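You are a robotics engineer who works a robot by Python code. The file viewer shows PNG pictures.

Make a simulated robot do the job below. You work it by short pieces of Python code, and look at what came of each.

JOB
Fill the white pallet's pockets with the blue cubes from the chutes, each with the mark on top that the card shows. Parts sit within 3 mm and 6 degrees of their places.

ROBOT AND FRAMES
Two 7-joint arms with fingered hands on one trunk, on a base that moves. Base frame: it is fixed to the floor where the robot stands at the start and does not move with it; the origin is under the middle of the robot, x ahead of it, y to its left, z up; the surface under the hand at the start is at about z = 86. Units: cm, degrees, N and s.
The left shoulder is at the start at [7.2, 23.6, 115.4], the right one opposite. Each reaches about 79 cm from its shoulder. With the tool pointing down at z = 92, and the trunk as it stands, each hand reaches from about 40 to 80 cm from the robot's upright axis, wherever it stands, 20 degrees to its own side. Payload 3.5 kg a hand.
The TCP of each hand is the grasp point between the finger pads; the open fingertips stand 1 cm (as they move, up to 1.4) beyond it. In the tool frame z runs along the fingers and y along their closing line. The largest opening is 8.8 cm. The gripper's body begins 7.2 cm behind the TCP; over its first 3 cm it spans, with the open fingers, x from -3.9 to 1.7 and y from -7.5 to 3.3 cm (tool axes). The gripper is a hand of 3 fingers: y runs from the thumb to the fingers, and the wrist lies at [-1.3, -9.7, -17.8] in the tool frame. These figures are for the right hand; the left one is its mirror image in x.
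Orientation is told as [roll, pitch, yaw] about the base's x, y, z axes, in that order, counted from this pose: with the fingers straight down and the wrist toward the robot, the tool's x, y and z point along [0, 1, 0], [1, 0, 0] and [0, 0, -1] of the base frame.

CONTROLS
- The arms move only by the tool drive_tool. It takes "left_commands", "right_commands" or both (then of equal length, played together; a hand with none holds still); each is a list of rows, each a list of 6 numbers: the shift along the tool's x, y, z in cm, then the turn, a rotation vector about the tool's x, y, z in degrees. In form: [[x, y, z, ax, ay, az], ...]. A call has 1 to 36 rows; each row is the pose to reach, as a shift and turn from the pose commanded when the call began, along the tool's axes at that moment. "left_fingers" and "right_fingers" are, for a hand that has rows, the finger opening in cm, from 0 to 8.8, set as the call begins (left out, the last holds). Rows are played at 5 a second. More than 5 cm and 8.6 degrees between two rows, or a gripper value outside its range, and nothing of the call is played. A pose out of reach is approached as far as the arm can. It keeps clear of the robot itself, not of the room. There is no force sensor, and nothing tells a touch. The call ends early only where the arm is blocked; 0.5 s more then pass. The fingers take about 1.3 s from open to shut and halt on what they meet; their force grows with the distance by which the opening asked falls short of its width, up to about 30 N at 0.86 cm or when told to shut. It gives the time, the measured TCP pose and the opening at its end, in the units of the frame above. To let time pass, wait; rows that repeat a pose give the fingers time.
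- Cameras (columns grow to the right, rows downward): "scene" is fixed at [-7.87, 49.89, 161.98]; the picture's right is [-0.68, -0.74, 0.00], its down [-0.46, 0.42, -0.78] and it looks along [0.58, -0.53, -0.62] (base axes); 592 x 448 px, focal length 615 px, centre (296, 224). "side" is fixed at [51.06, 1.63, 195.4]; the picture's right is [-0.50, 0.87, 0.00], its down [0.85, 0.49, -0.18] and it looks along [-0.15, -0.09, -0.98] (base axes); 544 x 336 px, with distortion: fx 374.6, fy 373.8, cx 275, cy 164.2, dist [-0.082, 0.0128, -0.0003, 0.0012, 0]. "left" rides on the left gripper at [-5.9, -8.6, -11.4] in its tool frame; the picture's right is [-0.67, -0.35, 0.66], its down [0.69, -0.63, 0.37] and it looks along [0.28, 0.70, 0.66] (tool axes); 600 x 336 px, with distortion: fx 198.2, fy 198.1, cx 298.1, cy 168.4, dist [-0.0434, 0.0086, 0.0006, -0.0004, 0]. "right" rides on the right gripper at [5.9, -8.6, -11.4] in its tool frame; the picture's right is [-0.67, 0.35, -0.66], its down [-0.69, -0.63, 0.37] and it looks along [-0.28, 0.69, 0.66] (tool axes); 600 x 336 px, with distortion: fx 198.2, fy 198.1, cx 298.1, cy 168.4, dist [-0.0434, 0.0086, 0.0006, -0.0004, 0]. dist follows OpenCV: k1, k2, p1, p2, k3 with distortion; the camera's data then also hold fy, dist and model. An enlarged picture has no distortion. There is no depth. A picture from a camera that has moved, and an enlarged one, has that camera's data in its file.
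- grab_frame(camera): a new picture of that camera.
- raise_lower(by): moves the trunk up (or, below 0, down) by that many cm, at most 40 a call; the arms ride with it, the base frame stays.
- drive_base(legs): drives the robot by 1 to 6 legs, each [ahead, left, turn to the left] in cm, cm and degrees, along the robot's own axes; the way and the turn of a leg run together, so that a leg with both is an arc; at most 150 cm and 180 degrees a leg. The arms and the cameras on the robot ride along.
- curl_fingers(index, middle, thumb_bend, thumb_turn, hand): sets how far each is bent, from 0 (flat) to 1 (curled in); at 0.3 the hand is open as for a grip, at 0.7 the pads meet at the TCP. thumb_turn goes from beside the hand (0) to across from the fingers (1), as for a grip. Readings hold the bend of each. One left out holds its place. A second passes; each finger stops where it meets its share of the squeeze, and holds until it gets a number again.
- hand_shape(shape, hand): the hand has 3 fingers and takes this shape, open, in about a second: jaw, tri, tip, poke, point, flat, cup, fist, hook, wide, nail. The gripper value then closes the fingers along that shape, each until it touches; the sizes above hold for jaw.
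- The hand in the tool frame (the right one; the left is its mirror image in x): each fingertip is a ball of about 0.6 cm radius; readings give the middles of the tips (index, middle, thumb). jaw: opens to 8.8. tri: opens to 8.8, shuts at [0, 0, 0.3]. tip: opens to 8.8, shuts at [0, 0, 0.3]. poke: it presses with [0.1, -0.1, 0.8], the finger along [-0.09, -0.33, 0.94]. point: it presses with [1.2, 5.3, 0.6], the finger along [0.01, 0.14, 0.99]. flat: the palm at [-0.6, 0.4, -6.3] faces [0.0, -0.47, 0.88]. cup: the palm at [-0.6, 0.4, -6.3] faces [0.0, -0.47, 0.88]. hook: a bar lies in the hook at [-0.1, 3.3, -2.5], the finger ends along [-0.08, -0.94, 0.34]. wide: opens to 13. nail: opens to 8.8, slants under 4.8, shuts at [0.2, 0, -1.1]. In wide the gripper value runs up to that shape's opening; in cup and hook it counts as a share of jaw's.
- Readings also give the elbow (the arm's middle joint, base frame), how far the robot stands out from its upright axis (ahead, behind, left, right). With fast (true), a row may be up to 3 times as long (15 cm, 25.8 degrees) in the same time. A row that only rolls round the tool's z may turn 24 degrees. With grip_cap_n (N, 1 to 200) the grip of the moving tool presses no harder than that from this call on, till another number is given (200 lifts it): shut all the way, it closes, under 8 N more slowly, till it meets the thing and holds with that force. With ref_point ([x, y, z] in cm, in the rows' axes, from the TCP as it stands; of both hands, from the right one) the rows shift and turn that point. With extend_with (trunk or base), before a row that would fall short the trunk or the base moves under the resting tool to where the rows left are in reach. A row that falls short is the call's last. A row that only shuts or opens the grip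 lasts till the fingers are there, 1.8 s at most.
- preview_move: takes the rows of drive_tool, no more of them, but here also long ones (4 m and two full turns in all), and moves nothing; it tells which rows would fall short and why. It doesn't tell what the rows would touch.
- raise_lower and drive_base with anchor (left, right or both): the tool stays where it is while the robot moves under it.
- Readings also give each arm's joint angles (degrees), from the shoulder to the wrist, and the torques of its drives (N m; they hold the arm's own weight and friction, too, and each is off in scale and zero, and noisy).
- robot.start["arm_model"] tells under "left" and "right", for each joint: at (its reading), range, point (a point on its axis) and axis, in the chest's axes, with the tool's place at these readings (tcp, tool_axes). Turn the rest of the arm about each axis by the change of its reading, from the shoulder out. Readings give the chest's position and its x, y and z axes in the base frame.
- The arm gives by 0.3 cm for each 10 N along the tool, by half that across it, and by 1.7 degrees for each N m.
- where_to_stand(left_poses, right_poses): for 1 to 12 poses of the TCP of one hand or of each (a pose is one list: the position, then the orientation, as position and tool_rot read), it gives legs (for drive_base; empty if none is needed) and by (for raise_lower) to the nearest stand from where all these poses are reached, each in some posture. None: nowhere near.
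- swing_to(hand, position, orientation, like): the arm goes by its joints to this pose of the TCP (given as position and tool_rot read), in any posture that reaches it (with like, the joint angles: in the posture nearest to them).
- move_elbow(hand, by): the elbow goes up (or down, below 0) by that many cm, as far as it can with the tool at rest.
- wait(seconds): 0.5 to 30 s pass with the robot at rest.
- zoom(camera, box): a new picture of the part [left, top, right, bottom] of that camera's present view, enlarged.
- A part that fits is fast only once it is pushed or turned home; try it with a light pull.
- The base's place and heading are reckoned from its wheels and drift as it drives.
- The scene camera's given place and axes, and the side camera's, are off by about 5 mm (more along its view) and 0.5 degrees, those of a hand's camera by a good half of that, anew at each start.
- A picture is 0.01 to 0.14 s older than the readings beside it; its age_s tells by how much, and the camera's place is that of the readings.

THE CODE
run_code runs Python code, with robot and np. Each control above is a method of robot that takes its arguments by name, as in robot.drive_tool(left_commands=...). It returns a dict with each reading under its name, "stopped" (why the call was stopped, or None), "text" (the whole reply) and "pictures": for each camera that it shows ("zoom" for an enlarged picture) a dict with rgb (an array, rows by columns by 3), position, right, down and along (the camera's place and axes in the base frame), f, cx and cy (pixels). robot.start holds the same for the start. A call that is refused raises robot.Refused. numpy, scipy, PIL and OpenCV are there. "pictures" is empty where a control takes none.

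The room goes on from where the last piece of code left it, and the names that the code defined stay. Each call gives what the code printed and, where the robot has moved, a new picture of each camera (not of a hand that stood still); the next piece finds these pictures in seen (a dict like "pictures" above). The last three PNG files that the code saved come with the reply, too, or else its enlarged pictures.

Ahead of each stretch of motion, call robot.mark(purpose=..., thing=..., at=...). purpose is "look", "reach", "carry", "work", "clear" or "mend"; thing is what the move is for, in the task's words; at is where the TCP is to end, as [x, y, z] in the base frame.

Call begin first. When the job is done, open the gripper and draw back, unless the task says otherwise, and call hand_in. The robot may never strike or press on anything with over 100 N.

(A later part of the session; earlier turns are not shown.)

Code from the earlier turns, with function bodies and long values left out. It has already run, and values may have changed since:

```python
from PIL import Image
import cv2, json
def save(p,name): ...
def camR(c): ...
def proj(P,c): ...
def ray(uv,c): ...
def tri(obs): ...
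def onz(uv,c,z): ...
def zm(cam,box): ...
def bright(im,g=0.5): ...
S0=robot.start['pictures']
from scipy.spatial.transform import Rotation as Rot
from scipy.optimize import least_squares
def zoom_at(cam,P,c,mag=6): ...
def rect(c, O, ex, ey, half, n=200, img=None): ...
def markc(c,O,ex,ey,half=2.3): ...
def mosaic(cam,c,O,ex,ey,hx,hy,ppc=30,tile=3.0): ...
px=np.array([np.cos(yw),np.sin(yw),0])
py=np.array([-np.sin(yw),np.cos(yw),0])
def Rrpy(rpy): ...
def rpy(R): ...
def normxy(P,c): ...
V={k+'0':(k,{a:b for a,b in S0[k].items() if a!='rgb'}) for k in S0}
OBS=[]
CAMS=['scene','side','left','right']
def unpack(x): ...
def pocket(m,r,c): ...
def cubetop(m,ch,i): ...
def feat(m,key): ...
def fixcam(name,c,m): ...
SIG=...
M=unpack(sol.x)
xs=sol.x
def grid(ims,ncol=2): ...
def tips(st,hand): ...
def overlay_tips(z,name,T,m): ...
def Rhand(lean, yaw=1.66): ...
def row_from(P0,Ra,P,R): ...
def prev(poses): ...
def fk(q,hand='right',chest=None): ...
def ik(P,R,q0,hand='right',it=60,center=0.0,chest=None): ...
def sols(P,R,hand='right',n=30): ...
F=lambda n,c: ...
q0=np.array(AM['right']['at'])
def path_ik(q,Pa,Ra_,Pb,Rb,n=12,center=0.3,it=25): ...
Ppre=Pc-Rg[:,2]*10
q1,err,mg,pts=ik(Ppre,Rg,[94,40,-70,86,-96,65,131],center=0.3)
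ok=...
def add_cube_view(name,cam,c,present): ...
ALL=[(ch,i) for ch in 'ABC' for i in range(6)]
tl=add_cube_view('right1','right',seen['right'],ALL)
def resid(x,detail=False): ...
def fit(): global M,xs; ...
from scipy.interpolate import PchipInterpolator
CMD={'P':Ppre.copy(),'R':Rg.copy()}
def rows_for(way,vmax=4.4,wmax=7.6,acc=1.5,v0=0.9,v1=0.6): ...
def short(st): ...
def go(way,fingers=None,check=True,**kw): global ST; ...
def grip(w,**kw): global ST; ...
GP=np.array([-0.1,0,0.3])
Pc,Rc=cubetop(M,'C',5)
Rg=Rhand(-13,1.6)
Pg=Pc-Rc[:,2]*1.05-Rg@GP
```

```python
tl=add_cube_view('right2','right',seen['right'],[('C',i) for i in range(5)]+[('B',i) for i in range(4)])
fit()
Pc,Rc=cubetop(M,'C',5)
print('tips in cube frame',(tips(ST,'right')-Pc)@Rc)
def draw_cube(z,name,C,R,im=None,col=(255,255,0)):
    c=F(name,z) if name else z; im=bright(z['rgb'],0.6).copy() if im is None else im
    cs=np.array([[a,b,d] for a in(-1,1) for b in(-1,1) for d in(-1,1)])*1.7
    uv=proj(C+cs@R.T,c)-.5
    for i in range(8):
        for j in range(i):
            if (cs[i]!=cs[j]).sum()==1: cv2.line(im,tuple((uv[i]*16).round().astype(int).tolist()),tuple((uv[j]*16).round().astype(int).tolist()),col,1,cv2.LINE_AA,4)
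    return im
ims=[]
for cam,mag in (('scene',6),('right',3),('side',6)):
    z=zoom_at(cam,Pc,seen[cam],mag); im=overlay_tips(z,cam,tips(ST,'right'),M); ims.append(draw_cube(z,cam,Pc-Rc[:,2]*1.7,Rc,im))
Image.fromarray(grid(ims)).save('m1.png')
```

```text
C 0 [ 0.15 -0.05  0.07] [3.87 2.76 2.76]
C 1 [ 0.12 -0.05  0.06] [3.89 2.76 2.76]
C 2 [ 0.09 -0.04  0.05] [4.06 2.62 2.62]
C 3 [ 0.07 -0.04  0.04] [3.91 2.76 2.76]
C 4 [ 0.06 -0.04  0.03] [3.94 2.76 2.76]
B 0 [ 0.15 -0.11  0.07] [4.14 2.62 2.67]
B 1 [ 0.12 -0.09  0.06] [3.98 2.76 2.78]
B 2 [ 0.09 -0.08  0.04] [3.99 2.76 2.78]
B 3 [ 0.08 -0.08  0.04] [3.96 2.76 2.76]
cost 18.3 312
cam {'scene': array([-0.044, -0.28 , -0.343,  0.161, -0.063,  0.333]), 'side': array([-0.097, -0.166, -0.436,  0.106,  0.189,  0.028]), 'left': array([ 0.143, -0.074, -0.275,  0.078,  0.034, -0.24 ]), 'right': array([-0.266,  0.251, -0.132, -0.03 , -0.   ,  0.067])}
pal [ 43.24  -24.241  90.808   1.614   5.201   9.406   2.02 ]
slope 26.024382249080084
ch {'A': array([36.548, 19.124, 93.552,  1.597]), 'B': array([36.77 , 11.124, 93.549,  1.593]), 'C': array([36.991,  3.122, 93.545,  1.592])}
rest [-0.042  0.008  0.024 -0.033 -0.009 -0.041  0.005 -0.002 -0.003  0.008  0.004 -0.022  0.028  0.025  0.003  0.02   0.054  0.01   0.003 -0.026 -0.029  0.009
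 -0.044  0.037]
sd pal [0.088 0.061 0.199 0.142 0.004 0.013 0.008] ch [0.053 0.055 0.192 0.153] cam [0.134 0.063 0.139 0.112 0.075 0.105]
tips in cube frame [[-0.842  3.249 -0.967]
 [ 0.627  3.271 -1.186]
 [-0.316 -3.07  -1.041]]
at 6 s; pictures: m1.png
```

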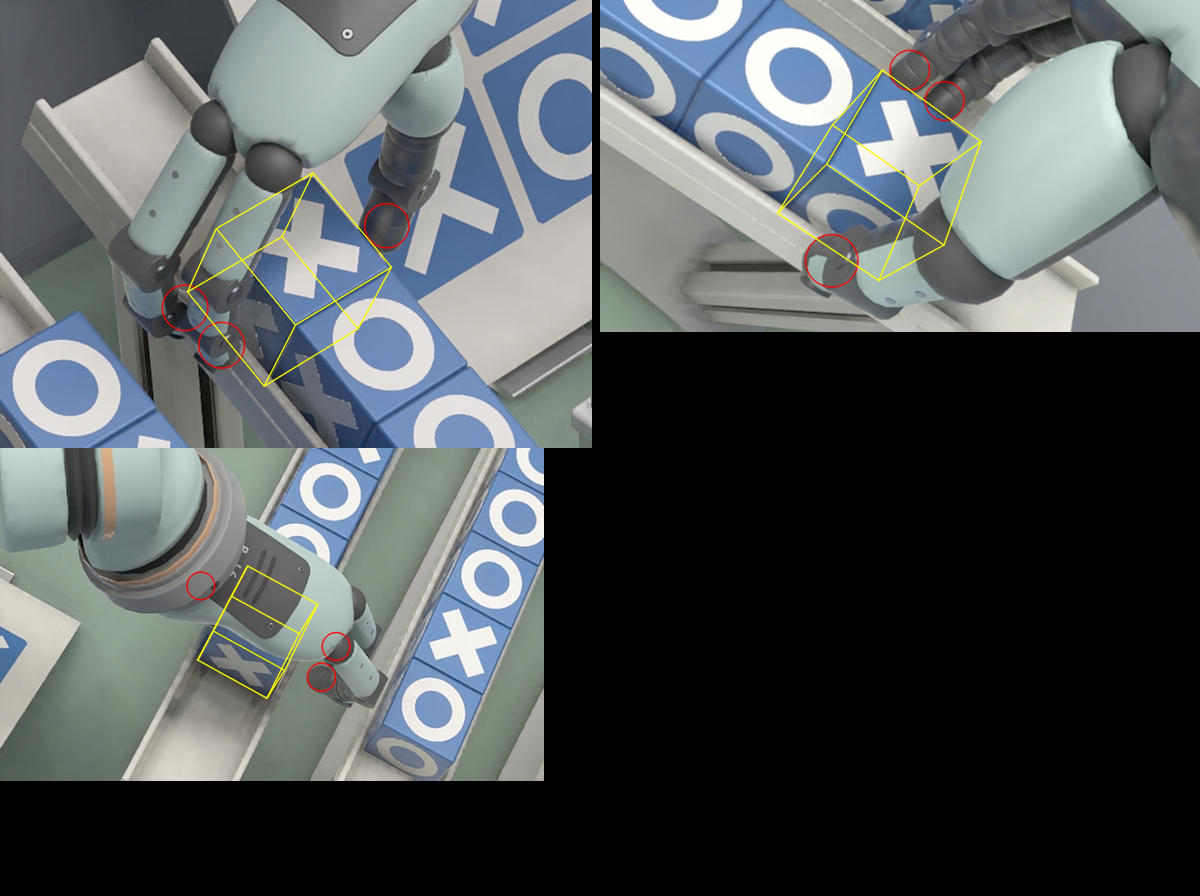

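```python
grip(0,grip_cap_n=10)
print(ST['text'])
print('tips in cube frame',(tips(ST,'right')-Pc)@Rc)
ims=[]
for cam,mag in (('scene',6),('right',3),('side',6)):
    z=zoom_at(cam,Pc,ST['pictures'][cam],mag); im=overlay_tips(z,cam,tips(ST,'right'),M); ims.append(draw_cube(z,cam,Pc-Rc[:,2]*1.7,Rc,im))
Image.fromarray(grid(ims)).save('m1.png')
```

```text
t 8.0 stop None pos [ 52.38   3.66 100.2 ] err [-0.15  0.13 -0.14] roterr [0.1 0.  0.1] gap 2.84 tips [[0.57, 1.9, 0.3], [-0.93, 1.92, 0.33], [0.02, -2.29, 0.23]] q [97, 42, -77, 90, -94, 57, 135]
time: 8.0
left_position: [45.64, 32.55, 117.29]
left_tool_rot: [0.0, 0.2, 0.1]
left_finger_gap: 8.74
left_shape: jaw
left_bend: [0.3, 0.3, 0.3, 0.97]
left_fingertips: [[-0.47, 4.89, 0.16], [0.96, 5.0, 0.34], [0.08, -5.03, 0.07]]
left_joint angles: [72.5, 94.4, -28.2, 115.9, 122.7, -105.7, 77.3]
left_joint torques: [7.79, 5.98, 4.86, -2.21, -0.26, 0.17, 0.0]
left_elbow: [16.85, 51.04, 122.67]
right_position: [52.38, 3.66, 100.2]
right_tool_rot: [-13.0, -0.1, 91.7]
right_finger_gap: 2.84
right_shape: jaw
right_bend: [0.58, 0.58, 0.56, 1.0]
right_fingertips: [[0.57, 1.9, 0.3], [-0.93, 1.92, 0.33], [0.02, -2.29, 0.23]]
right_joint angles: [97.2, 42.0, -76.7, 90.2, -93.5, 56.6, 134.9]
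right_joint torques: [14.93, 4.47, 5.86, -1.38, 0.08, -0.27, -0.08]
right_elbow: [36.34, -31.82, 119.14]
right joints allow a turn about the tool's z of: [20.0, -120.0]
trunk travel left (down, up): [-22.5, 23.0]
robot x, y, heading: [0.27, 0.07, -0.0]
stands out: [56.0, 23.0, 58.2, 37.9]
chest position: [1.61, 0.13, 114.69]
chest axes: [[0.9897, -0.0002, -0.1432], [0.0, 1.0, -0.0011], [0.1432, 0.0011, 0.9897]]
tips in cube frame [[-0.87   2.01  -0.935]
 [ 0.584  2.032 -1.302]
 [-0.315 -2.179 -1.001]]
Traceback (most recent call last):
  File "code17", line 7, in <module>
    z=zoom_at(cam,Pc,ST['pictures'][cam],mag); im=overlay_tips(z,cam,tips(ST,'right'),M); ims.append(draw_cube(z,cam,Pc-Rc[:,2]*1.7,Rc,im))
                     ~~~~~~~~~~~~~~^^^^^
KeyError: 'scene'
at 8 s; pictures: scene, right, side
```

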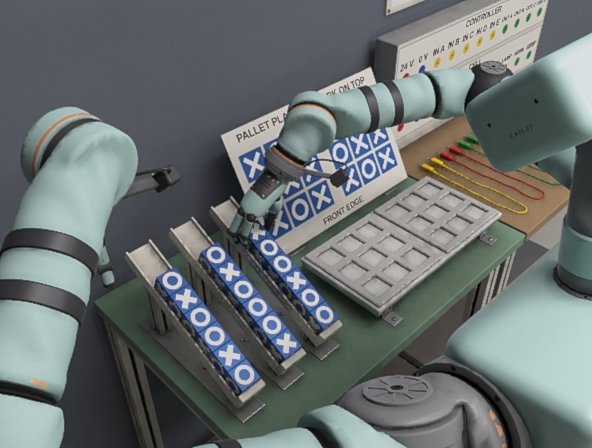

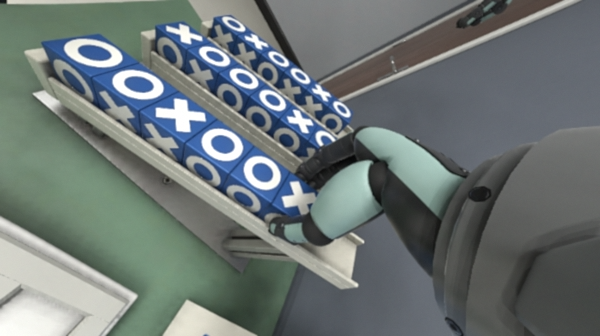

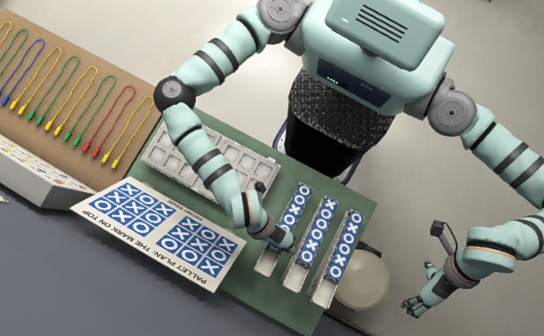

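```python
ims=[]
for cam,mag in (('scene',6),('right',3),('side',6)):
    z=zoom_at(cam,Pc,seen[cam],mag); im=overlay_tips(z,cam,tips(ST,'right'),M); ims.append(draw_cube(z,cam,Pc-Rc[:,2]*1.7,Rc,im))
Image.fromarray(grid(ims)).save('m1.png')
z=zm('right',[250,140,350,260]); Image.fromarray(cv2.resize(bright(z['rgb'],0.6),None,fx=2,fy=2,interpolation=cv2.INTER_CUBIC)).save('m2.png')
```

```text
at 8 s; pictures: m1.png, m2.png
```

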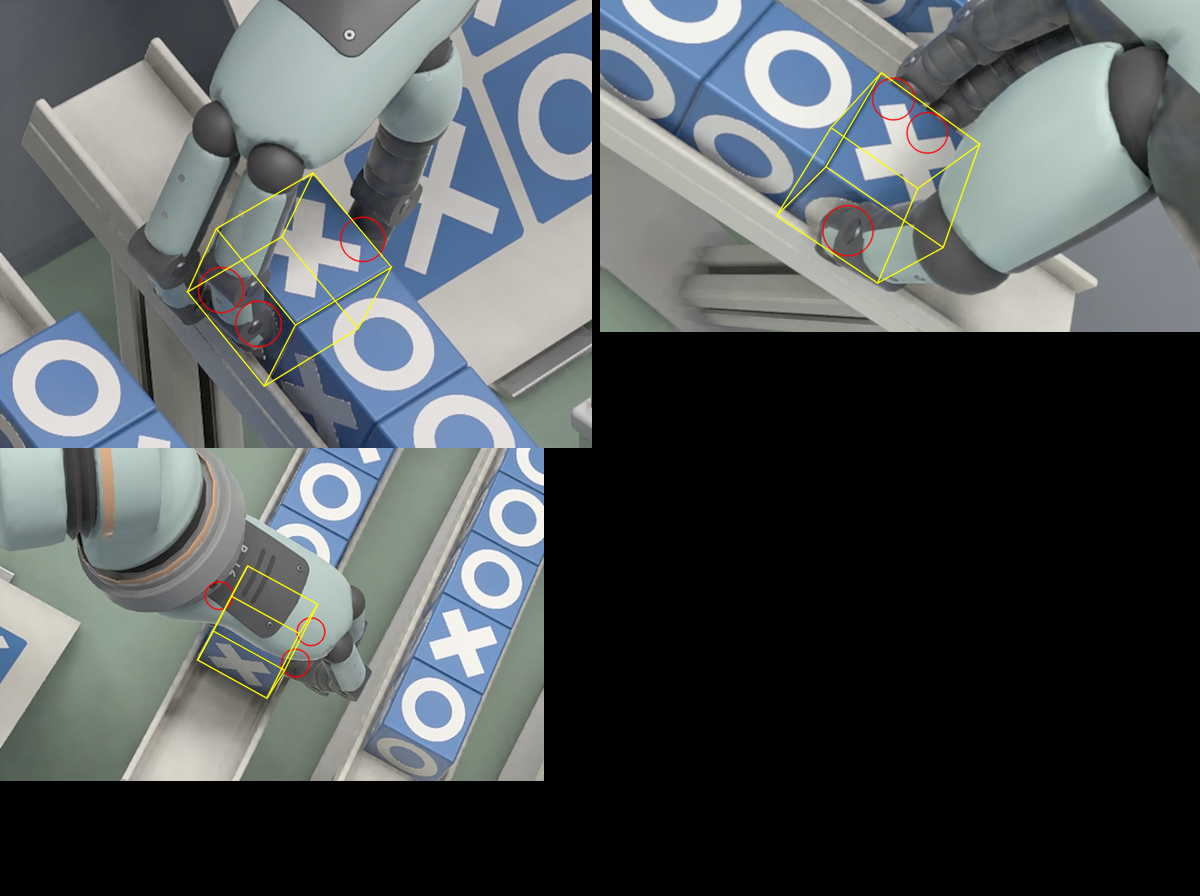

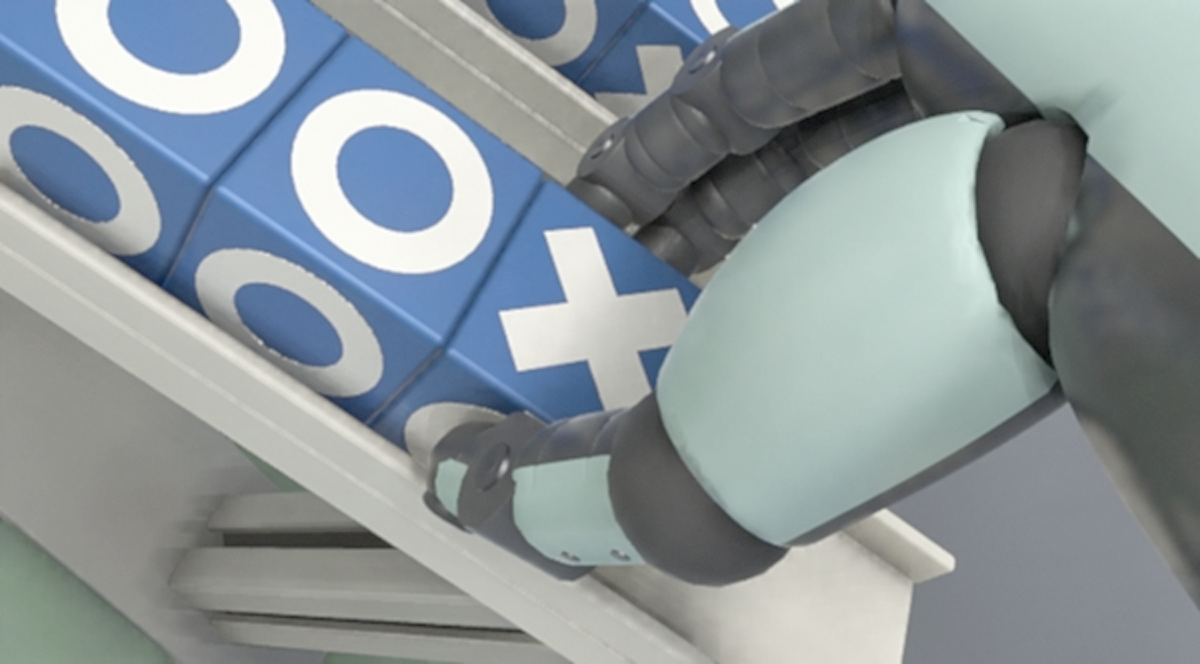

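```python
zs=F('scene',zoom_at('scene',Pc,seen['scene'],6)); zr=F('right',zm('right',[250,140,350,260])); zd=F('side',zoom_at('side',Pc,seen['side'],6))
Pm=np.array(ST['right_position']); Rm=Rrpy(ST['right_tool_rot'])
for k,(u,v) in {'thumb IP':((405,209),(497/2,466/2)),'index DIP':((256,329),(603/2,147/2)),'index PIP':((243,283),(703/2,62/2))}.items():
    P,e=tri([(u,zs),(v,zr)]); print(k,((P-Pm)@Rm).round(2),((P-Pc)@Rc).round(2),e)
a=cv2.resize(bright(zs['rgb'],0.5)[130:390,110:470],None,fx=3,fy=3,interpolation=cv2.INTER_CUBIC); Image.fromarray(a).save('m1.png')
a=cv2.resize(bright(zd['rgb'],0.5)[100:300,170:420],None,fx=3,fy=3,interpolation=cv2.INTER_CUBIC); Image.fromarray(a).save('m2.png')
```

```text
thumb IP [ 0.64 -3.01 -1.15] [-0.61 -2.91  0.48] [0.04, 0.04]
index DIP [ 1.1   2.59 -0.55] [-1.2   2.69  0.01] [0.04, 0.04]
index PIP [ 1.11  3.18 -2.61] [-0.74  3.29  2.02] [0.11, 0.11]
at 8 s; pictures: m1.png, m2.png
```

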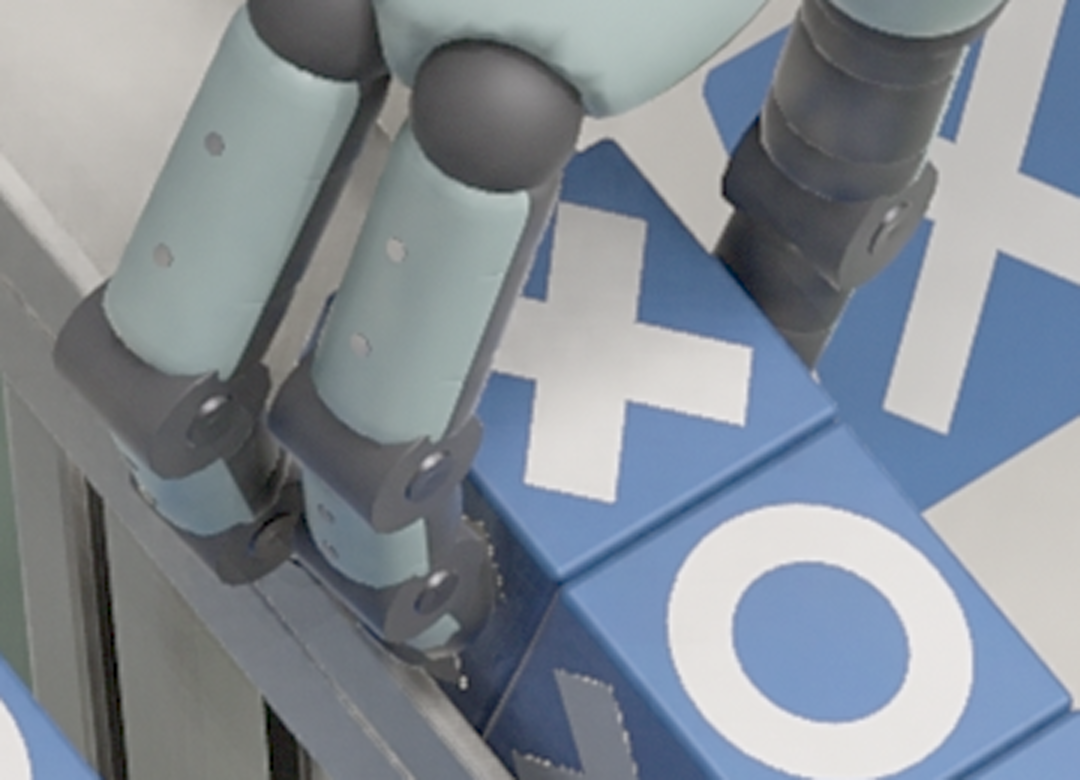

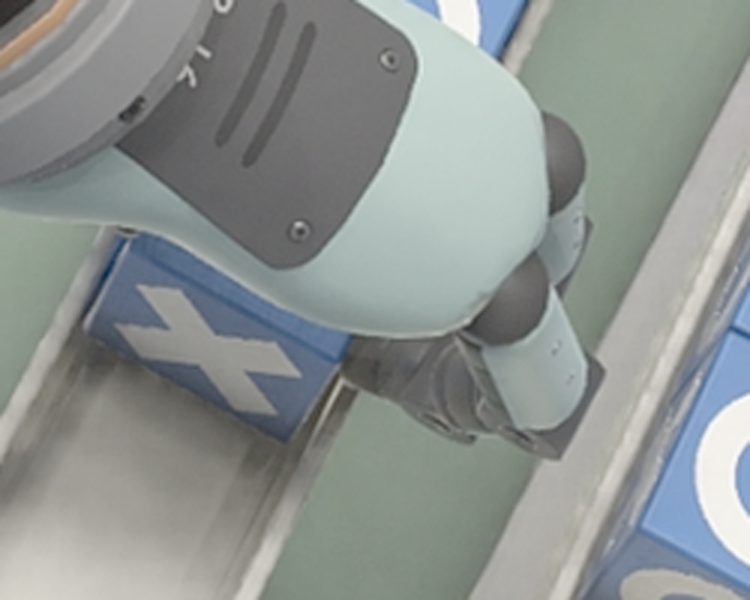

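```python
CARD=['XOOOXO','OXXOXX','XOXXOX']
def pose(st): return np.array(st['right_position']),Rrpy(st['right_tool_rot'])
def seat(st,ch,i):
    Pc,Rc=cubetop(M,ch,i); P,R=pose(st)
    return R.T@(Pc-Rc[:,2]*1.7-P),R.T@Rc
def pocket_pose(r,c,flip=0):
    P,ex,ey=pocket(M,r,c); R=np.c_[ex,ey,[0,0,1]]
    return P+[0,0,-0.57+1.7],R@Rot.from_euler('y',-90*flip,degrees=True).as_matrix()
def tool_for(C,Rcube,H):
    R=Rcube@H[1].T; return C-R@H[0],R
H=seat(ST,'C',5); print(H)
C_,R_=pocket_pose(2,5); Pp,Rp=tool_for(C_,R_,H); print(Pp,rpy(Rp))
def slerp(Ra,Rb,t): return Rot.from_rotvec(Rot.from_matrix(Rb@Ra.T).as_rotvec()*t).as_matrix()@Ra
up=np.array([0,0,1.])
n=Rc[:,2]; Pg,Rg=CMD['P'].copy(),CMD['R'].copy()
lift=(n+0.12*Rc[:,0])
way=[(Pg+lift*2.2,Rg),(Pg+lift*4.5+[0,-2.5,0],slerp(Rg,Rp,0.05)),(Pp+[2.2,7,6],slerp(Rg,Rp,0.9)),(Pp+up*1.6,Rp)]
robot.mark(purpose='carry',thing='blue cube, X on top, to the front right pocket',at=Pp.round(1).tolist())
go(way)
```

```text
(array([-0.447, -0.113,  0.845]), array([[-0.974, -0.001,  0.225],
       [-0.001,  1.   ,  0.002],
       [-0.225,  0.002, -0.974]]))
[ 38.204 -38.885  92.862] [13.024 -0.137 91.668]
t 12.2 stop None pos [ 38.35 -38.84  94.39] err [ 0.15  0.04 -0.07] roterr [-0.2 -0.1  0.2] gap 2.72 tips [[0.57, 1.9, 0.3], [-0.93, 1.92, 0.33], [0.01, -2.31, 0.3]] q [68, 96, -76, 95, -68, 94, 67]
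at 12 s; pictures: scene, right, side
```

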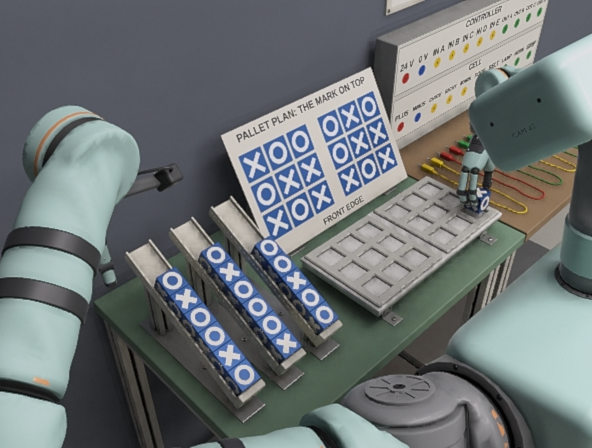

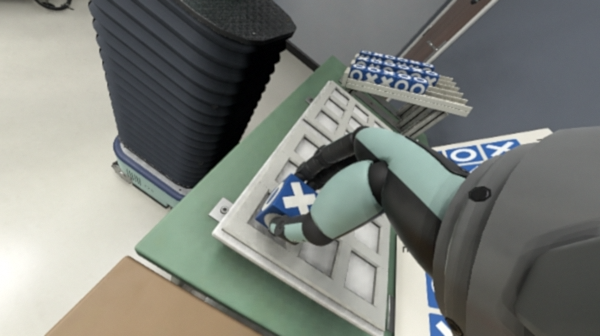

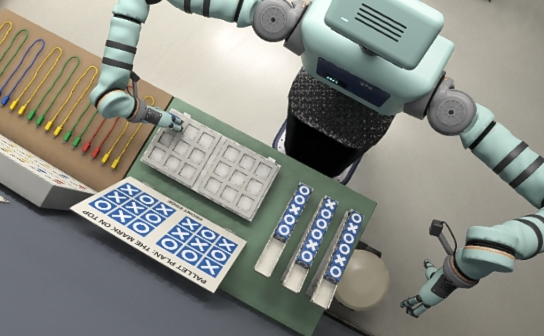

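```python
def draw_poly(im,c,Q,col):
    uv=proj(Q,c)-.5; cv2.polylines(im,[(uv*16).round().astype(np.int32)],True,col,1,cv2.LINE_AA,4)
def draw_pockets(im,z,cam,col=(255,0,0)):
    c=F(cam,z)
    for r in range(3):
        for k in range(6):
            P,ex,ey=pocket(M,r,k); h=M['pal'][6]
            Q=np.array([P+a*h*ex+b*h*ey for a,b in((1,1),(1,-1),(-1,-1),(-1,1))])
            if ((Q-c['position'])@c['along']>2).all(): draw_poly(im,c,Q,col)
    return im
def held(st,H):
    P,R=pose(st); return P+R@H[0],R@H[1]
def check_held(pics,name='m1.png',cams=(('scene',6),('right',3),('side',6))):
    C,R=held(ST,H); ims=[]
    for cam,mag in cams:
        z=zoom_at(cam,C,pics[cam],mag); ims.append(draw_pockets(draw_cube(z,cam,C,R),z,cam))
    Image.fromarray(grid(ims)).save(name); return C,R
C,R=check_held(seen); print(C-C_)
z=zoom_at('scene',C,seen['scene'],6); im=draw_pockets(draw_cube(z,'scene',C,R),z,'scene')
Image.fromarray(cv2.resize(im[110:340,170:420],None,fx=4,fy=4,interpolation=cv2.INTER_CUBIC)).save('m2.png')
def backface(ch,i,pics):
    P,R=cubetop(M,ch,i); O=P-R[:,2]*1.7+R[:,0]*1.7
    z=F('side',zoom_at('side',O,pics['side'])); return rect(z,O,R[:,1],-R[:,2],2.2,160)[0]
Image.fromarray(bright(grid([backface('A',5,seen),backface('B',5,seen),backface('C',4,seen)],3),0.6)).save('m3.png')
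```

```text
[0.149 0.042 1.529]
at 12 s; pictures: m1.png, m2.png, m3.png
```

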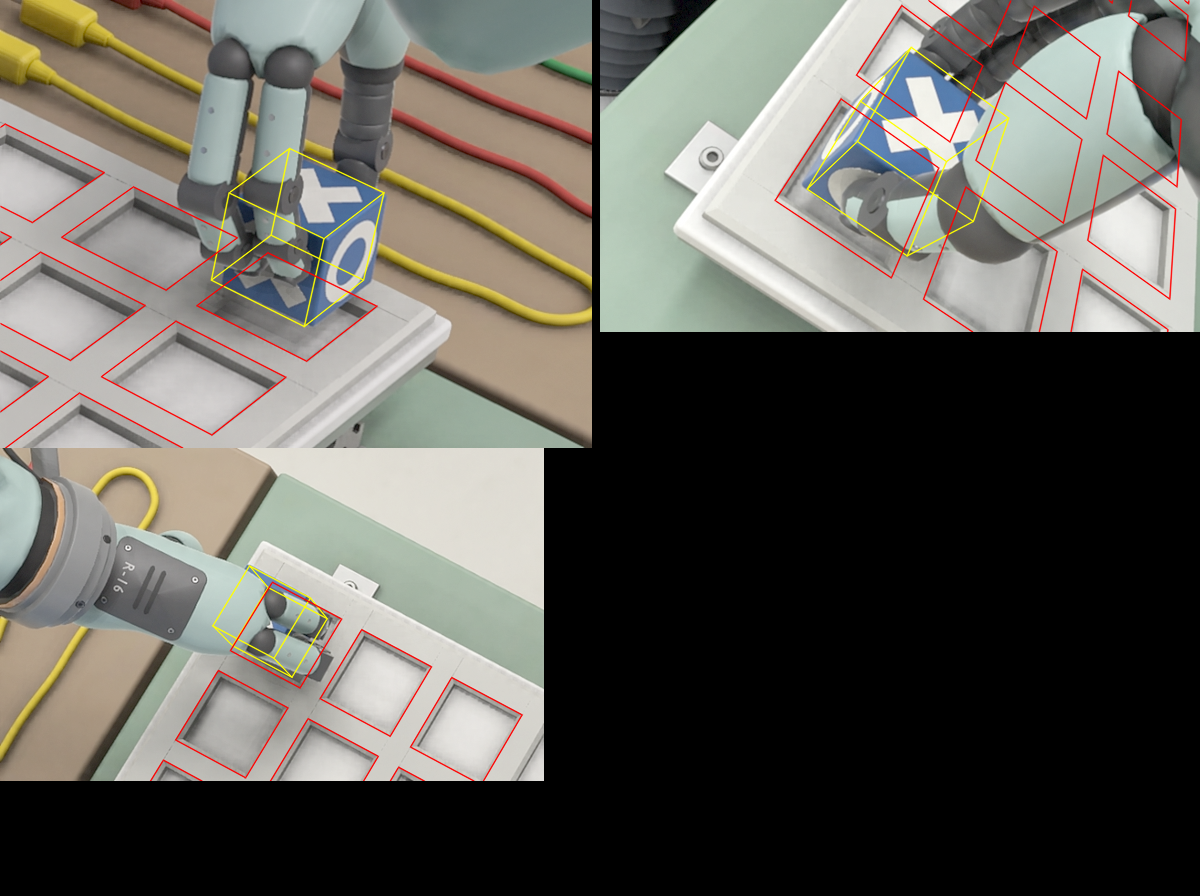

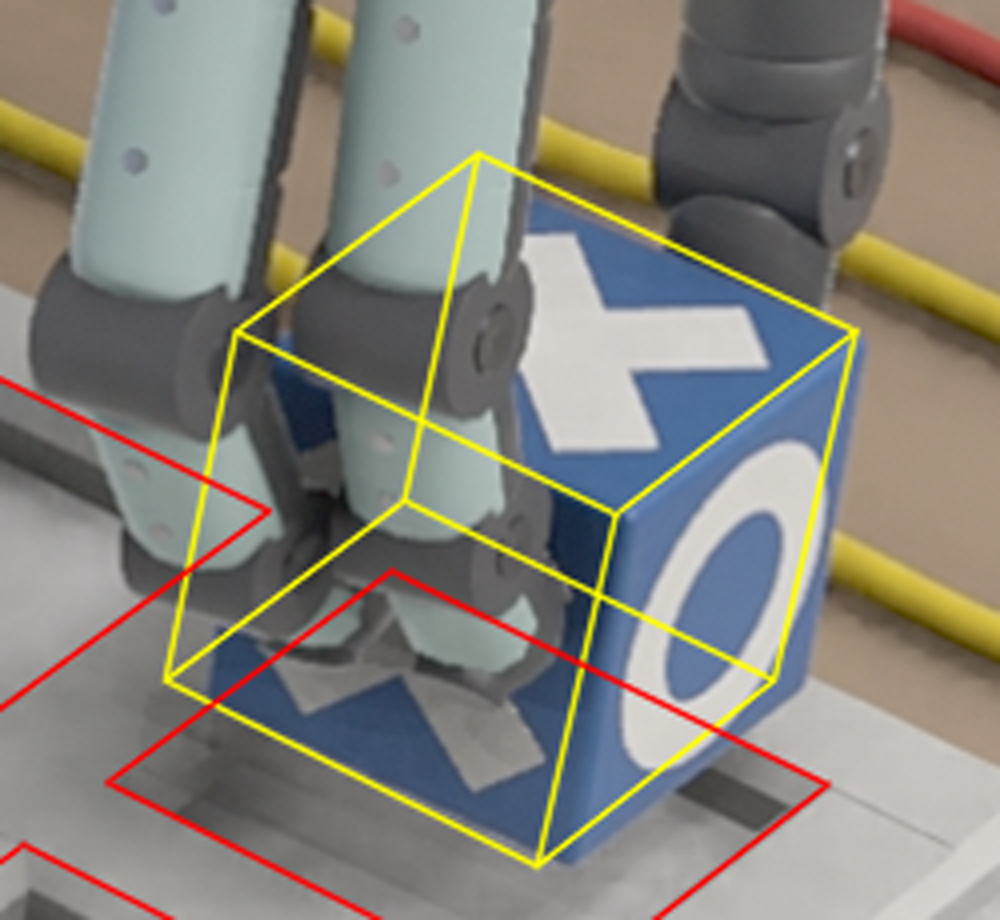

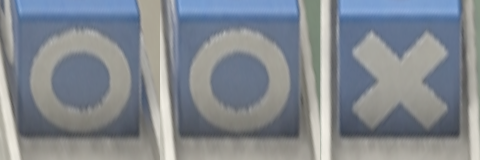

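```python
from scipy.ndimage import map_coordinates
def mark_edges(kind):
    if kind=='O':
        a=np.linspace(0,2*np.pi,40,endpoint=False); u=np.c_[np.cos(a),np.sin(a)]
        return np.r_[u*1.378,u[::2]*0.80],np.r_[u,-u[::2]]
    w,L=0.425,1.44; P=[];N=[]
    for k in range(4):
        a=np.pi/4+k*np.pi/2; d=np.array([np.cos(a),np.sin(a)]); e=np.array([-d[1],d[0]])
        for s in np.linspace(w+0.2,L-0.12,5):
            for g in(-1,1): P.append(d*s+e*w*g);N.append(e*g)
        for s in(-0.27,-0.09,0.09,0.27): P.append(d*L+e*s);N.append(d)
    return np.array(P),np.array(N)
ME={k:mark_edges(k) for k in 'OX'}
def blue(z):
    f=cv2.GaussianBlur(z['rgb'].astype(np.float32),(0,0),0.7); return (f[...,2]-f[...,0])/(f[...,2]+f[...,0]+4), f
def face_matches(z,bl,C,R,ax,sg,kind,rng_):
    n=R[:,ax]*sg; e1,e2=R[:,(ax+1)%3],R[:,(ax+2)%3]; O=C+n*1.71
    v=z['position']-O; v/=np.linalg.norm(v)
    if v@n<0.2: return []
    P2,N2=ME[kind]; s=np.arange(-rng_-0.12,rng_+0.121,0.02)
    Q=P2[:,None,:]+N2[:,None,:]*s[None,:,None]; Q3=O+Q[...,:1]*e1+Q[...,1:]*e2
    uv=proj(Q3.reshape(-1,3),z)-.5
    b=map_coordinates(bl[0],[uv[:,1],uv[:,0]],order=1,cval=np.nan).reshape(Q.shape[:2])
    rr=map_coordinates(bl[1][...,0],[uv[:,1],uv[:,0]],order=1,cval=np.nan).reshape(Q.shape[:2])
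    out=[]
    for k in range(len(P2)):
        if np.isnan(b[k]).any(): continue
        best=None
        for j in range(6,len(s)-6):
            bi,bo=b[k,j-6:j-2].mean(),b[k,j+3:j+7].mean(); ri,ro=rr[k,j-6:j-2].mean(),rr[k,j+3:j+7].mean()
            if bo>0.22 and bi<0.14 and ri>ro*1.6:
                mid=(ri+ro)/2
                if rr[k,j]>=mid>rr[k,j+1]:
                    sj=s[j]+0.02*(rr[k,j]-mid)/(rr[k,j]-rr[k,j+1])
                    if best is None or abs(sj)<abs(best): best=sj
        if best is None: continue
        p=P2[k]; t=np.array([-N2[k,1],N2[k,0]]); q=p+N2[k]*best
        L=lambda p: O+p[0]*e1+p[1]*e2
        a=proj([L(q),L(q+t*0.05)],z); d=a[1]-a[0]; nn=np.array([-d[1],d[0]])/np.linalg.norm(d)
        out.append((R.T@(L(p)-C),a[0],nn))
    return out
def fit_cube(zs,C,R,marks=None,verbose=True,rng0=0.36):
    """zs: corrected enlarged views; marks: {(axis,sign):kind}, guessed where left out"""
    bls=[blue(z) for z in zs]; C0,Rs=C.copy(),R.copy(); marks=dict(marks or {})
    for it,rg in enumerate((rng0,0.25,0.15,0.1,0.08)):
        Ms=[];cnt={}
        for z,bl in zip(zs,bls):
            m=[]
            for ax in range(3):
                for sg in(1,-1):
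                    kinds=[marks[(ax,sg)]] if (ax,sg) in marks else 'OX'
                    mm=max(((face_matches(z,bl,C,R,ax,sg,k,rg),k) for k in kinds),key=lambda a:len(a[0]))
                    if len(mm[0])>=5: m+=mm[0]; cnt[(len(Ms),ax,sg,mm[1])]=len(mm[0])
            Ms.append(m)
        def f(x):
            Rx=Rot.from_rotvec(x[3:],degrees=True).as_matrix()@R; r=[]
            for z,m in zip(zs,Ms):
                if not m: continue
                p=np.array([a[0] for a in m]); uv=np.array([a[1] for a in m]); nn=np.array([a[2] for a in m])
                r.append(((proj(C+x[:3]+p@Rx.T,z)-uv)*nn).sum(1)*((C-z['position'])@z['along'])/z['f']/0.02)
            r.append((C+x[:3]-C0)/0.5); r.append(Rot.from_matrix(Rx@Rs.T).as_rotvec(degrees=True)/8)
            return np.concatenate(r)
        s=least_squares(f,np.zeros(6),loss='cauchy',f_scale=4.0 if it<2 else 1.5)
        C=C+s.x[:3]; R=Rot.from_rotvec(s.x[3:],degrees=True).as_matrix()@R
    if verbose: print('fit: shift',(C-C0).round(2),'turn',Rot.from_matrix(R@Rs.T).as_rotvec(degrees=True).round(1),'rms',round(float(np.sqrt(np.mean(s.fun**2))*0.02),3),cnt)
    return C,R
C,R=held(ST,H)
zs=[F(cam,zoom_at(cam,C,seen[cam],mag)) for cam,mag in (('scene',6),('right',4))]
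mk={(2,1):'X',(0,-1):'O',(1,1):'X',(1,-1):'O'}
for sub in ([0],[1],[0,1]): Cf,Rf=fit_cube([zs[i] for i in sub],C,R,mk)
print('bottom centre against pocket',(Cf-Rf[:,2]*1.7)-(C_-up*1.7),'tilt',Rot.from_matrix(Rf@R_.T).as_rotvec(degrees=True))
ims=[draw_cube(z,None,Cf,Rf) for z in zs]; Image.fromarray(grid(ims)).save('m1.png')
P,_,_=pocket(M,1,5); z=F('right',zm('right',[200,170,420,336]))
im=rect(z,P,-py,-px,(4,9),(400,900))[0]
for r in range(3):
    cv2.rectangle(im,(99,int(450+(r-1)*260-101)),(301,int(450+(r-1)*260+101)),(255,0,0),1)
Image.fromarray(np.rot90(im)).save('m2.png')
```

```text
fit: shift [-0.34  0.21  0.14] turn [ 0.2  2.5 -0.3] rms 0.022 {(0, 0, -1, 'O'): 44, (0, 1, 1, 'X'): 27, (0, 2, 1, 'X'): 34}
fit: shift [-0.15 -0.12 -0.04] turn [-0.4  1.6 -1.2] rms 0.021 {(0, 1, -1, 'O'): 14, (0, 2, 1, 'X'): 41}
fit: shift [-0.19 -0.07 -0.07] turn [ 0.2  2.6 -0.3] rms 0.024 {(0, 0, -1, 'O'): 45, (0, 1, 1, 'X'): 27, (0, 2, 1, 'X'): 34, (1, 1, -1, 'O'): 15, (1, 2, 1, 'X'): 41}
bottom centre against pocket [-0.116 -0.032  1.458] tilt [-0.077  2.49  -0.045]
at 12 s; pictures: m1.png, m2.png
```

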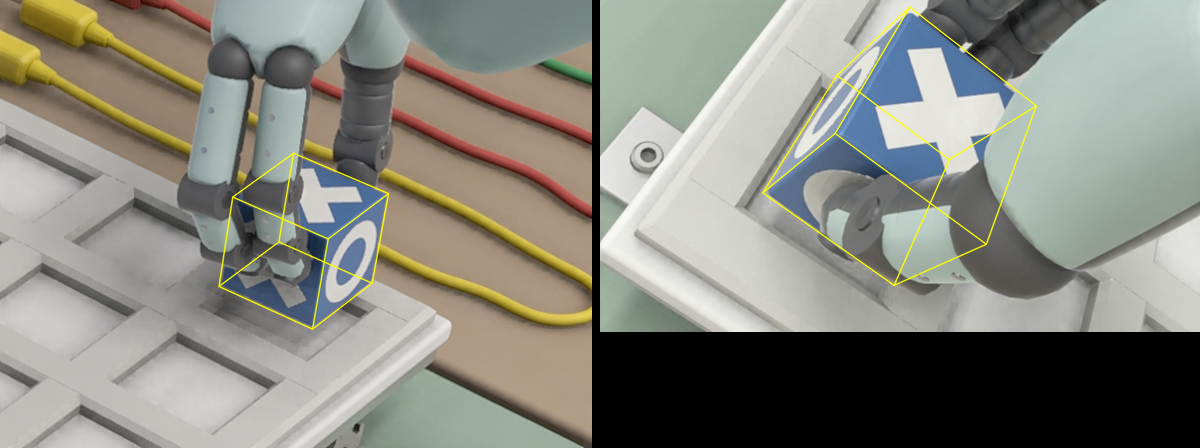

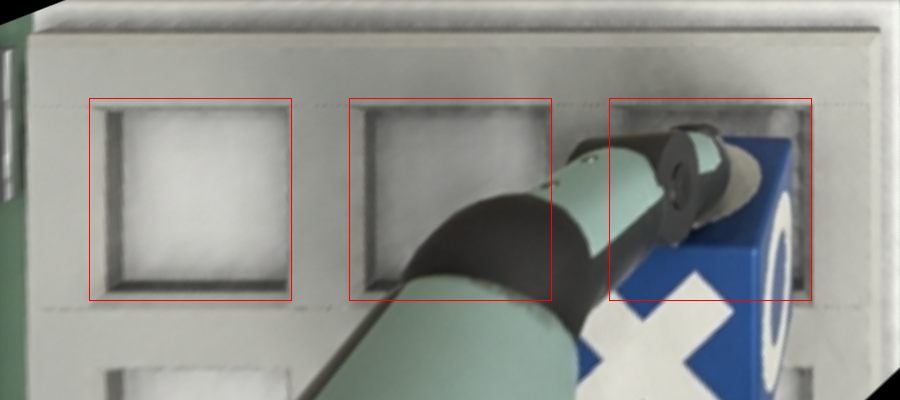

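```python
V['right3']=('right',{a:b for a,b in seen['right'].items() if a!='rgb'})
P,_,_=pocket(M,1,5)
for key,(xp,yp) in {('T',0,5):(91,105),('B',0,5):(292,105),('T',1,5):(351,105),('B',2,5):(812,104)}.items():
    Q=P-py*((399-yp+.5)/50-4)-px*((xp+.5)/50-9)
    OBS.append(('right3',('rim',)+key,normxy(Q,z)))
zraw=zm('right',[330,0,500,140])
tl=add_cube_view('right3','right',seen['right'],[])
fit()
C,R=held(ST,H)
zs=[F(cam,zoom_at(cam,C,seen[cam],mag)) for cam,mag in (('scene',6),('right',4))]
Cf,Rf=fit_cube(zs,C,R,mk)
C_,R_=pocket_pose(2,5)
print('bottom centre against pocket',(Cf-Rf[:,2]*1.7)-(C_-up*1.7),'tilt',Rot.from_matrix(Rf@R_.T).as_rotvec(degrees=True))
```

```text
cost 19.6 326
cam {'scene': array([-0.123, -0.263, -0.309,  0.155, -0.017,  0.394]), 'side': array([-0.139, -0.161, -0.37 ,  0.105,  0.236,  0.099]), 'left': array([ 0.143, -0.08 , -0.246,  0.116,  0.04 , -0.178]), 'right': array([-0.295,  0.244, -0.121, -0.09 ,  0.016,  0.124])}
pal [ 43.193 -24.2    90.796   1.534   5.2     9.396   2.017]
slope 26.020598122264186
ch {'A': array([36.565, 19.149, 93.543,  1.505]), 'B': array([36.777, 11.152, 93.538,  1.502]), 'C': array([36.987,  3.152, 93.531,  1.503])}
rest [-0.046  0.01   0.027 -0.027 -0.02  -0.038  0.005 -0.003 -0.003  0.012  0.004 -0.017  0.035  0.016  0.014  0.032  0.064  0.012  0.011 -0.037 -0.021  0.019
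 -0.032  0.038 -0.011  0.016 -0.021 -0.034 -0.007  0.001]
sd pal [0.054 0.051 0.166 0.097 0.003 0.011 0.007] ch [0.05  0.051 0.16  0.111] cam [0.115 0.057 0.111 0.084 0.07  0.082]
fit: shift [-0.22 -0.06 -0.13] turn [ 0.3  2.7 -0.2] rms 0.029 {(0, 0, -1, 'O'): 46, (0, 1, 1, 'X'): 27, (0, 2, 1, 'X'): 34, (1, 1, -1, 'O'): 16, (1, 2, 1, 'X'): 42}
bottom centre against pocket [-0.083 -0.075  1.411] tilt [0.114 2.536 0.116]
at 12 s; pictures: 206_zoom.png, 207_zoom.png, 208_zoom.png
```

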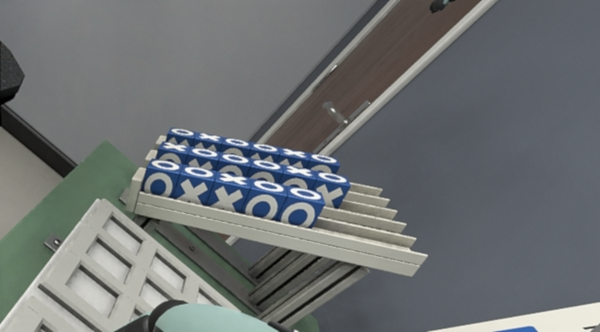

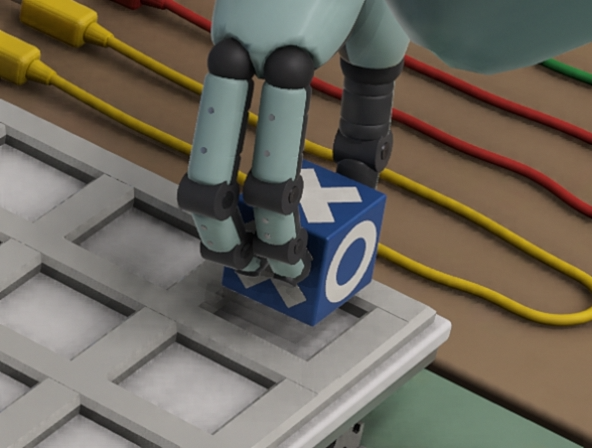

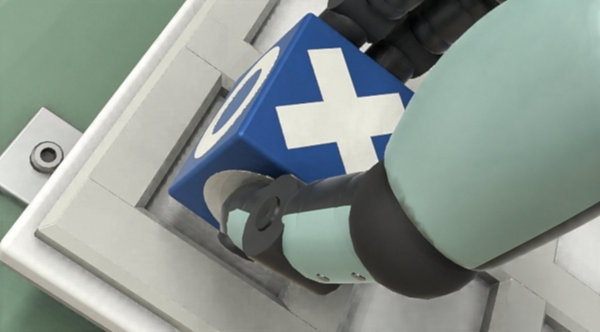

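```python
def corrected(Cf,Rf,Ct,Rt):
    D=Rt@Rf.T; return Ct+D@(CMD['P']-Cf),D@CMD['R']
Pp,Rp=corrected(Cf,Rf,C_+up*0.08,R_)
robot.mark(purpose='carry',thing='blue cube, X on top, into the front right pocket',at=Pp.round(1).tolist())
go([(Pp+up*0.7,Rp),(Pp,Rp)],v0=0.6,v1=0.35,vmax=0.8)
def look_cube(C,R,mk=None,cams=(('scene',6),('right',4)),name=None):
    zs=[]
    for cam,mag in cams:
        c=ST['pictures'].get(cam) or (S0[cam] if cam in('scene','side') else None)
        if c is None:
            P,Rt=pose(ST); c=dict(S0['right']); Rs=Rrpy(robot.start['right_tool_rot']); D=Rt@Rs.T
            c['position']=P+D@(S0['right']['position']-np.array(robot.start['right_position']))
            for k in('right','down','along'): c[k]=D@S0['right'][k]
        z=zoom_at(cam,C,c,mag)
        if z is not None: zs.append(F(cam,z))
    Cf,Rf=fit_cube(zs,C,R,mk)
    ims=[draw_cube(z,None,Cf,Rf) for z in zs]
    if name: Image.fromarray(grid(ims)).save(name)
    return Cf,Rf
def report(Cf,Rf,C_,R_): print('cube - seat',(Cf-C_).round(2),'tilt',Rot.from_matrix(Rf@R_.T).as_rotvec(degrees=True).round(1))
Cf,Rf=look_cube(C_,R_,mk,name='m1.png'); report(Cf,Rf,C_,R_)
```

```text
t 13.1 stop None pos [ 38.18 -38.67  93.12] err [ 0.02  0.13 -0.  ] roterr [-0.1  0.4 -0.2] gap 2.72 tips [[0.53, 1.87, 0.44], [-1.01, 1.91, 0.3], [0.01, -2.31, 0.3]] q [66, 96, -75, 96, -67, 89, 68]
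fit: shift [0.12 0.08 0.09] turn [-0.2 -1.7  2. ] rms 0.037 {(0, 0, -1, 'O'): 23, (0, 1, 1, 'X'): 26, (0, 2, 1, 'X'): 32, (1, 1, -1, 'O'): 16, (1, 2, 1, 'X'): 33}
cube - seat [0.12 0.08 0.09] tilt [-0.2 -1.7  2. ]
at 13 s; pictures: scene, right, side, m1.png
```

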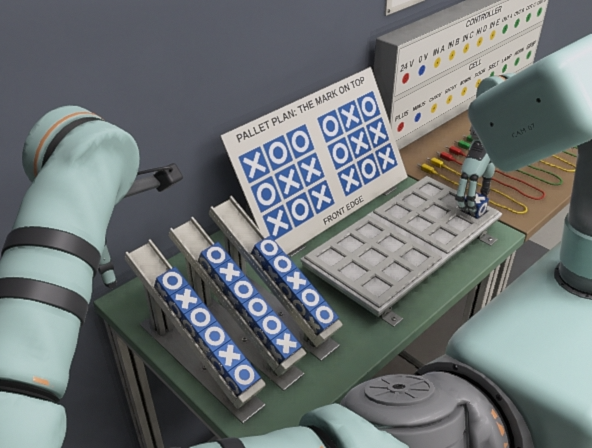

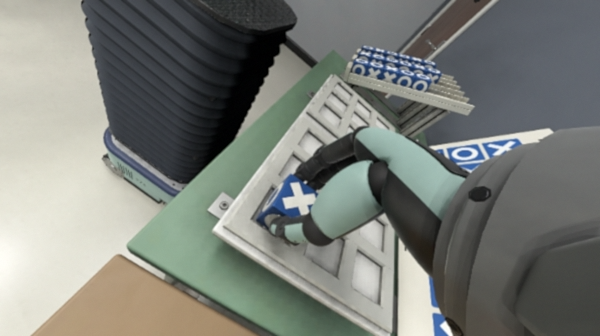

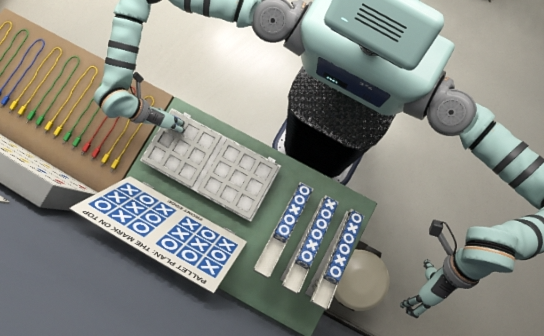

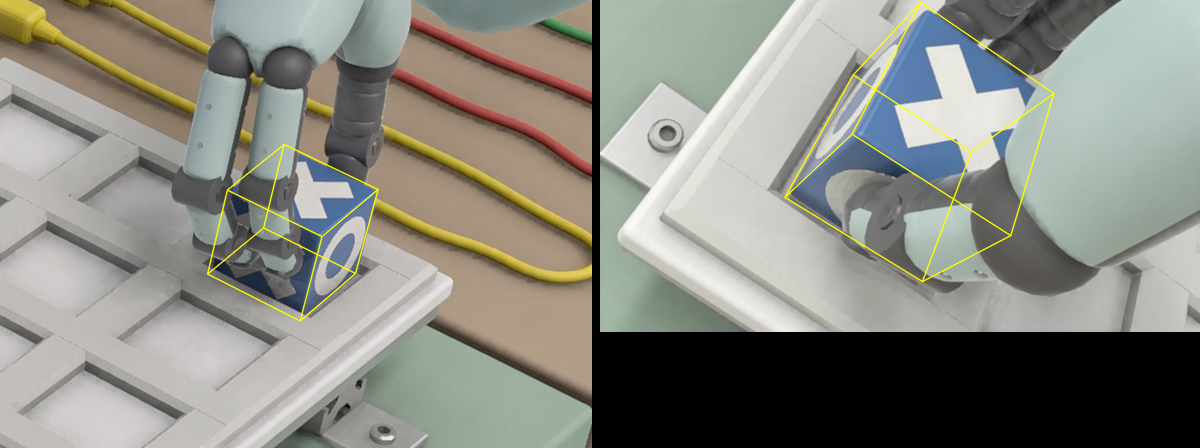

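```python
BIAS=np.array([0,0.1,-0.07])
PLACED={}
def grasp_pose(ch,i,flip,lean=None,depth=0.9):
    Pc,Rc=cubetop(M,ch,i)
    if lean is None: lean=26 if flip else -13
    Rg=Rhand(lean,M['ch'][ch][3])
    G=Pc-Rc[:,2]*depth if not flip else Pc-Rc[:,2]*1.17+Rc[:,0]*0.62
    return G-Rg@(GP+[0,-0.1,0])-BIAS,Rg,Rc
def reach_way(ch,i,flip,lean=None,hover=None):
    Pg,Rg,Rc=grasp_pose(ch,i,flip,lean); n=Rc[:,2]
    P0,Ra=CMD['P'],CMD['R']
    a=n-Rg[:,2]; a/=np.linalg.norm(a); a/=a@n
    # clear height over what lies between the pallet and this chute
    Ph=Pg+a*3.2; Pv=Pg+a*5.0+[0,-4.0,0]
    w=[(P0+up*2.2,Ra),(P0+up*4.5+[0,2.0,0],slerp(Ra,Rg,0.05))]
    if ch!='C':
        Pm=Pv.copy(); Pm[1]=-3; Pm+=n*0.3; w.append((Pm,slerp(Ra,Rg,0.7)))
    w+=[(Pv,slerp(Ra,Rg,0.92)),(Ph,Rg)]
    if not hover: w.append((Pg,Rg))
    return w,Pg,Rg
way,Pg,Rg=reach_way('C',4,1)
rows=rows_for(way); print(len(rows),robot.preview_move(right_commands=rows)['text'])
# wall height of the chute
Pc,Rc=cubetop(M,'C',5)
a=F('side',zoom_at('side',Pc+Rc[:,0]*6,S0['side'])); b=F('scene',zoom_at('scene',Pc+Rc[:,0]*6,S0['scene']))
ims=[]
for z in (a,b):
    im=z['rgb'].copy()
    for h,col in((0,(255,0,0)),(1,(255,255,0))):
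        draw_poly(im,z,np.array([Pc+Rc@[u,v,-3.4+h] for u,v in((-2,2.0),(10,2.0),(10,-2.0),(-2,-2.0))]),col)
    ims.append(im)
Image.fromarray(grid(ims)).save('m1.png')
```

```text
16 every row is in reach
right fingertips at the last pose, as now bent (base frame): [[49.6, 5.4, 99.0], [51.0, 5.4, 98.4], [50.2, 1.2, 98.8]]
at 13 s; pictures: scene, side, m1.png
```

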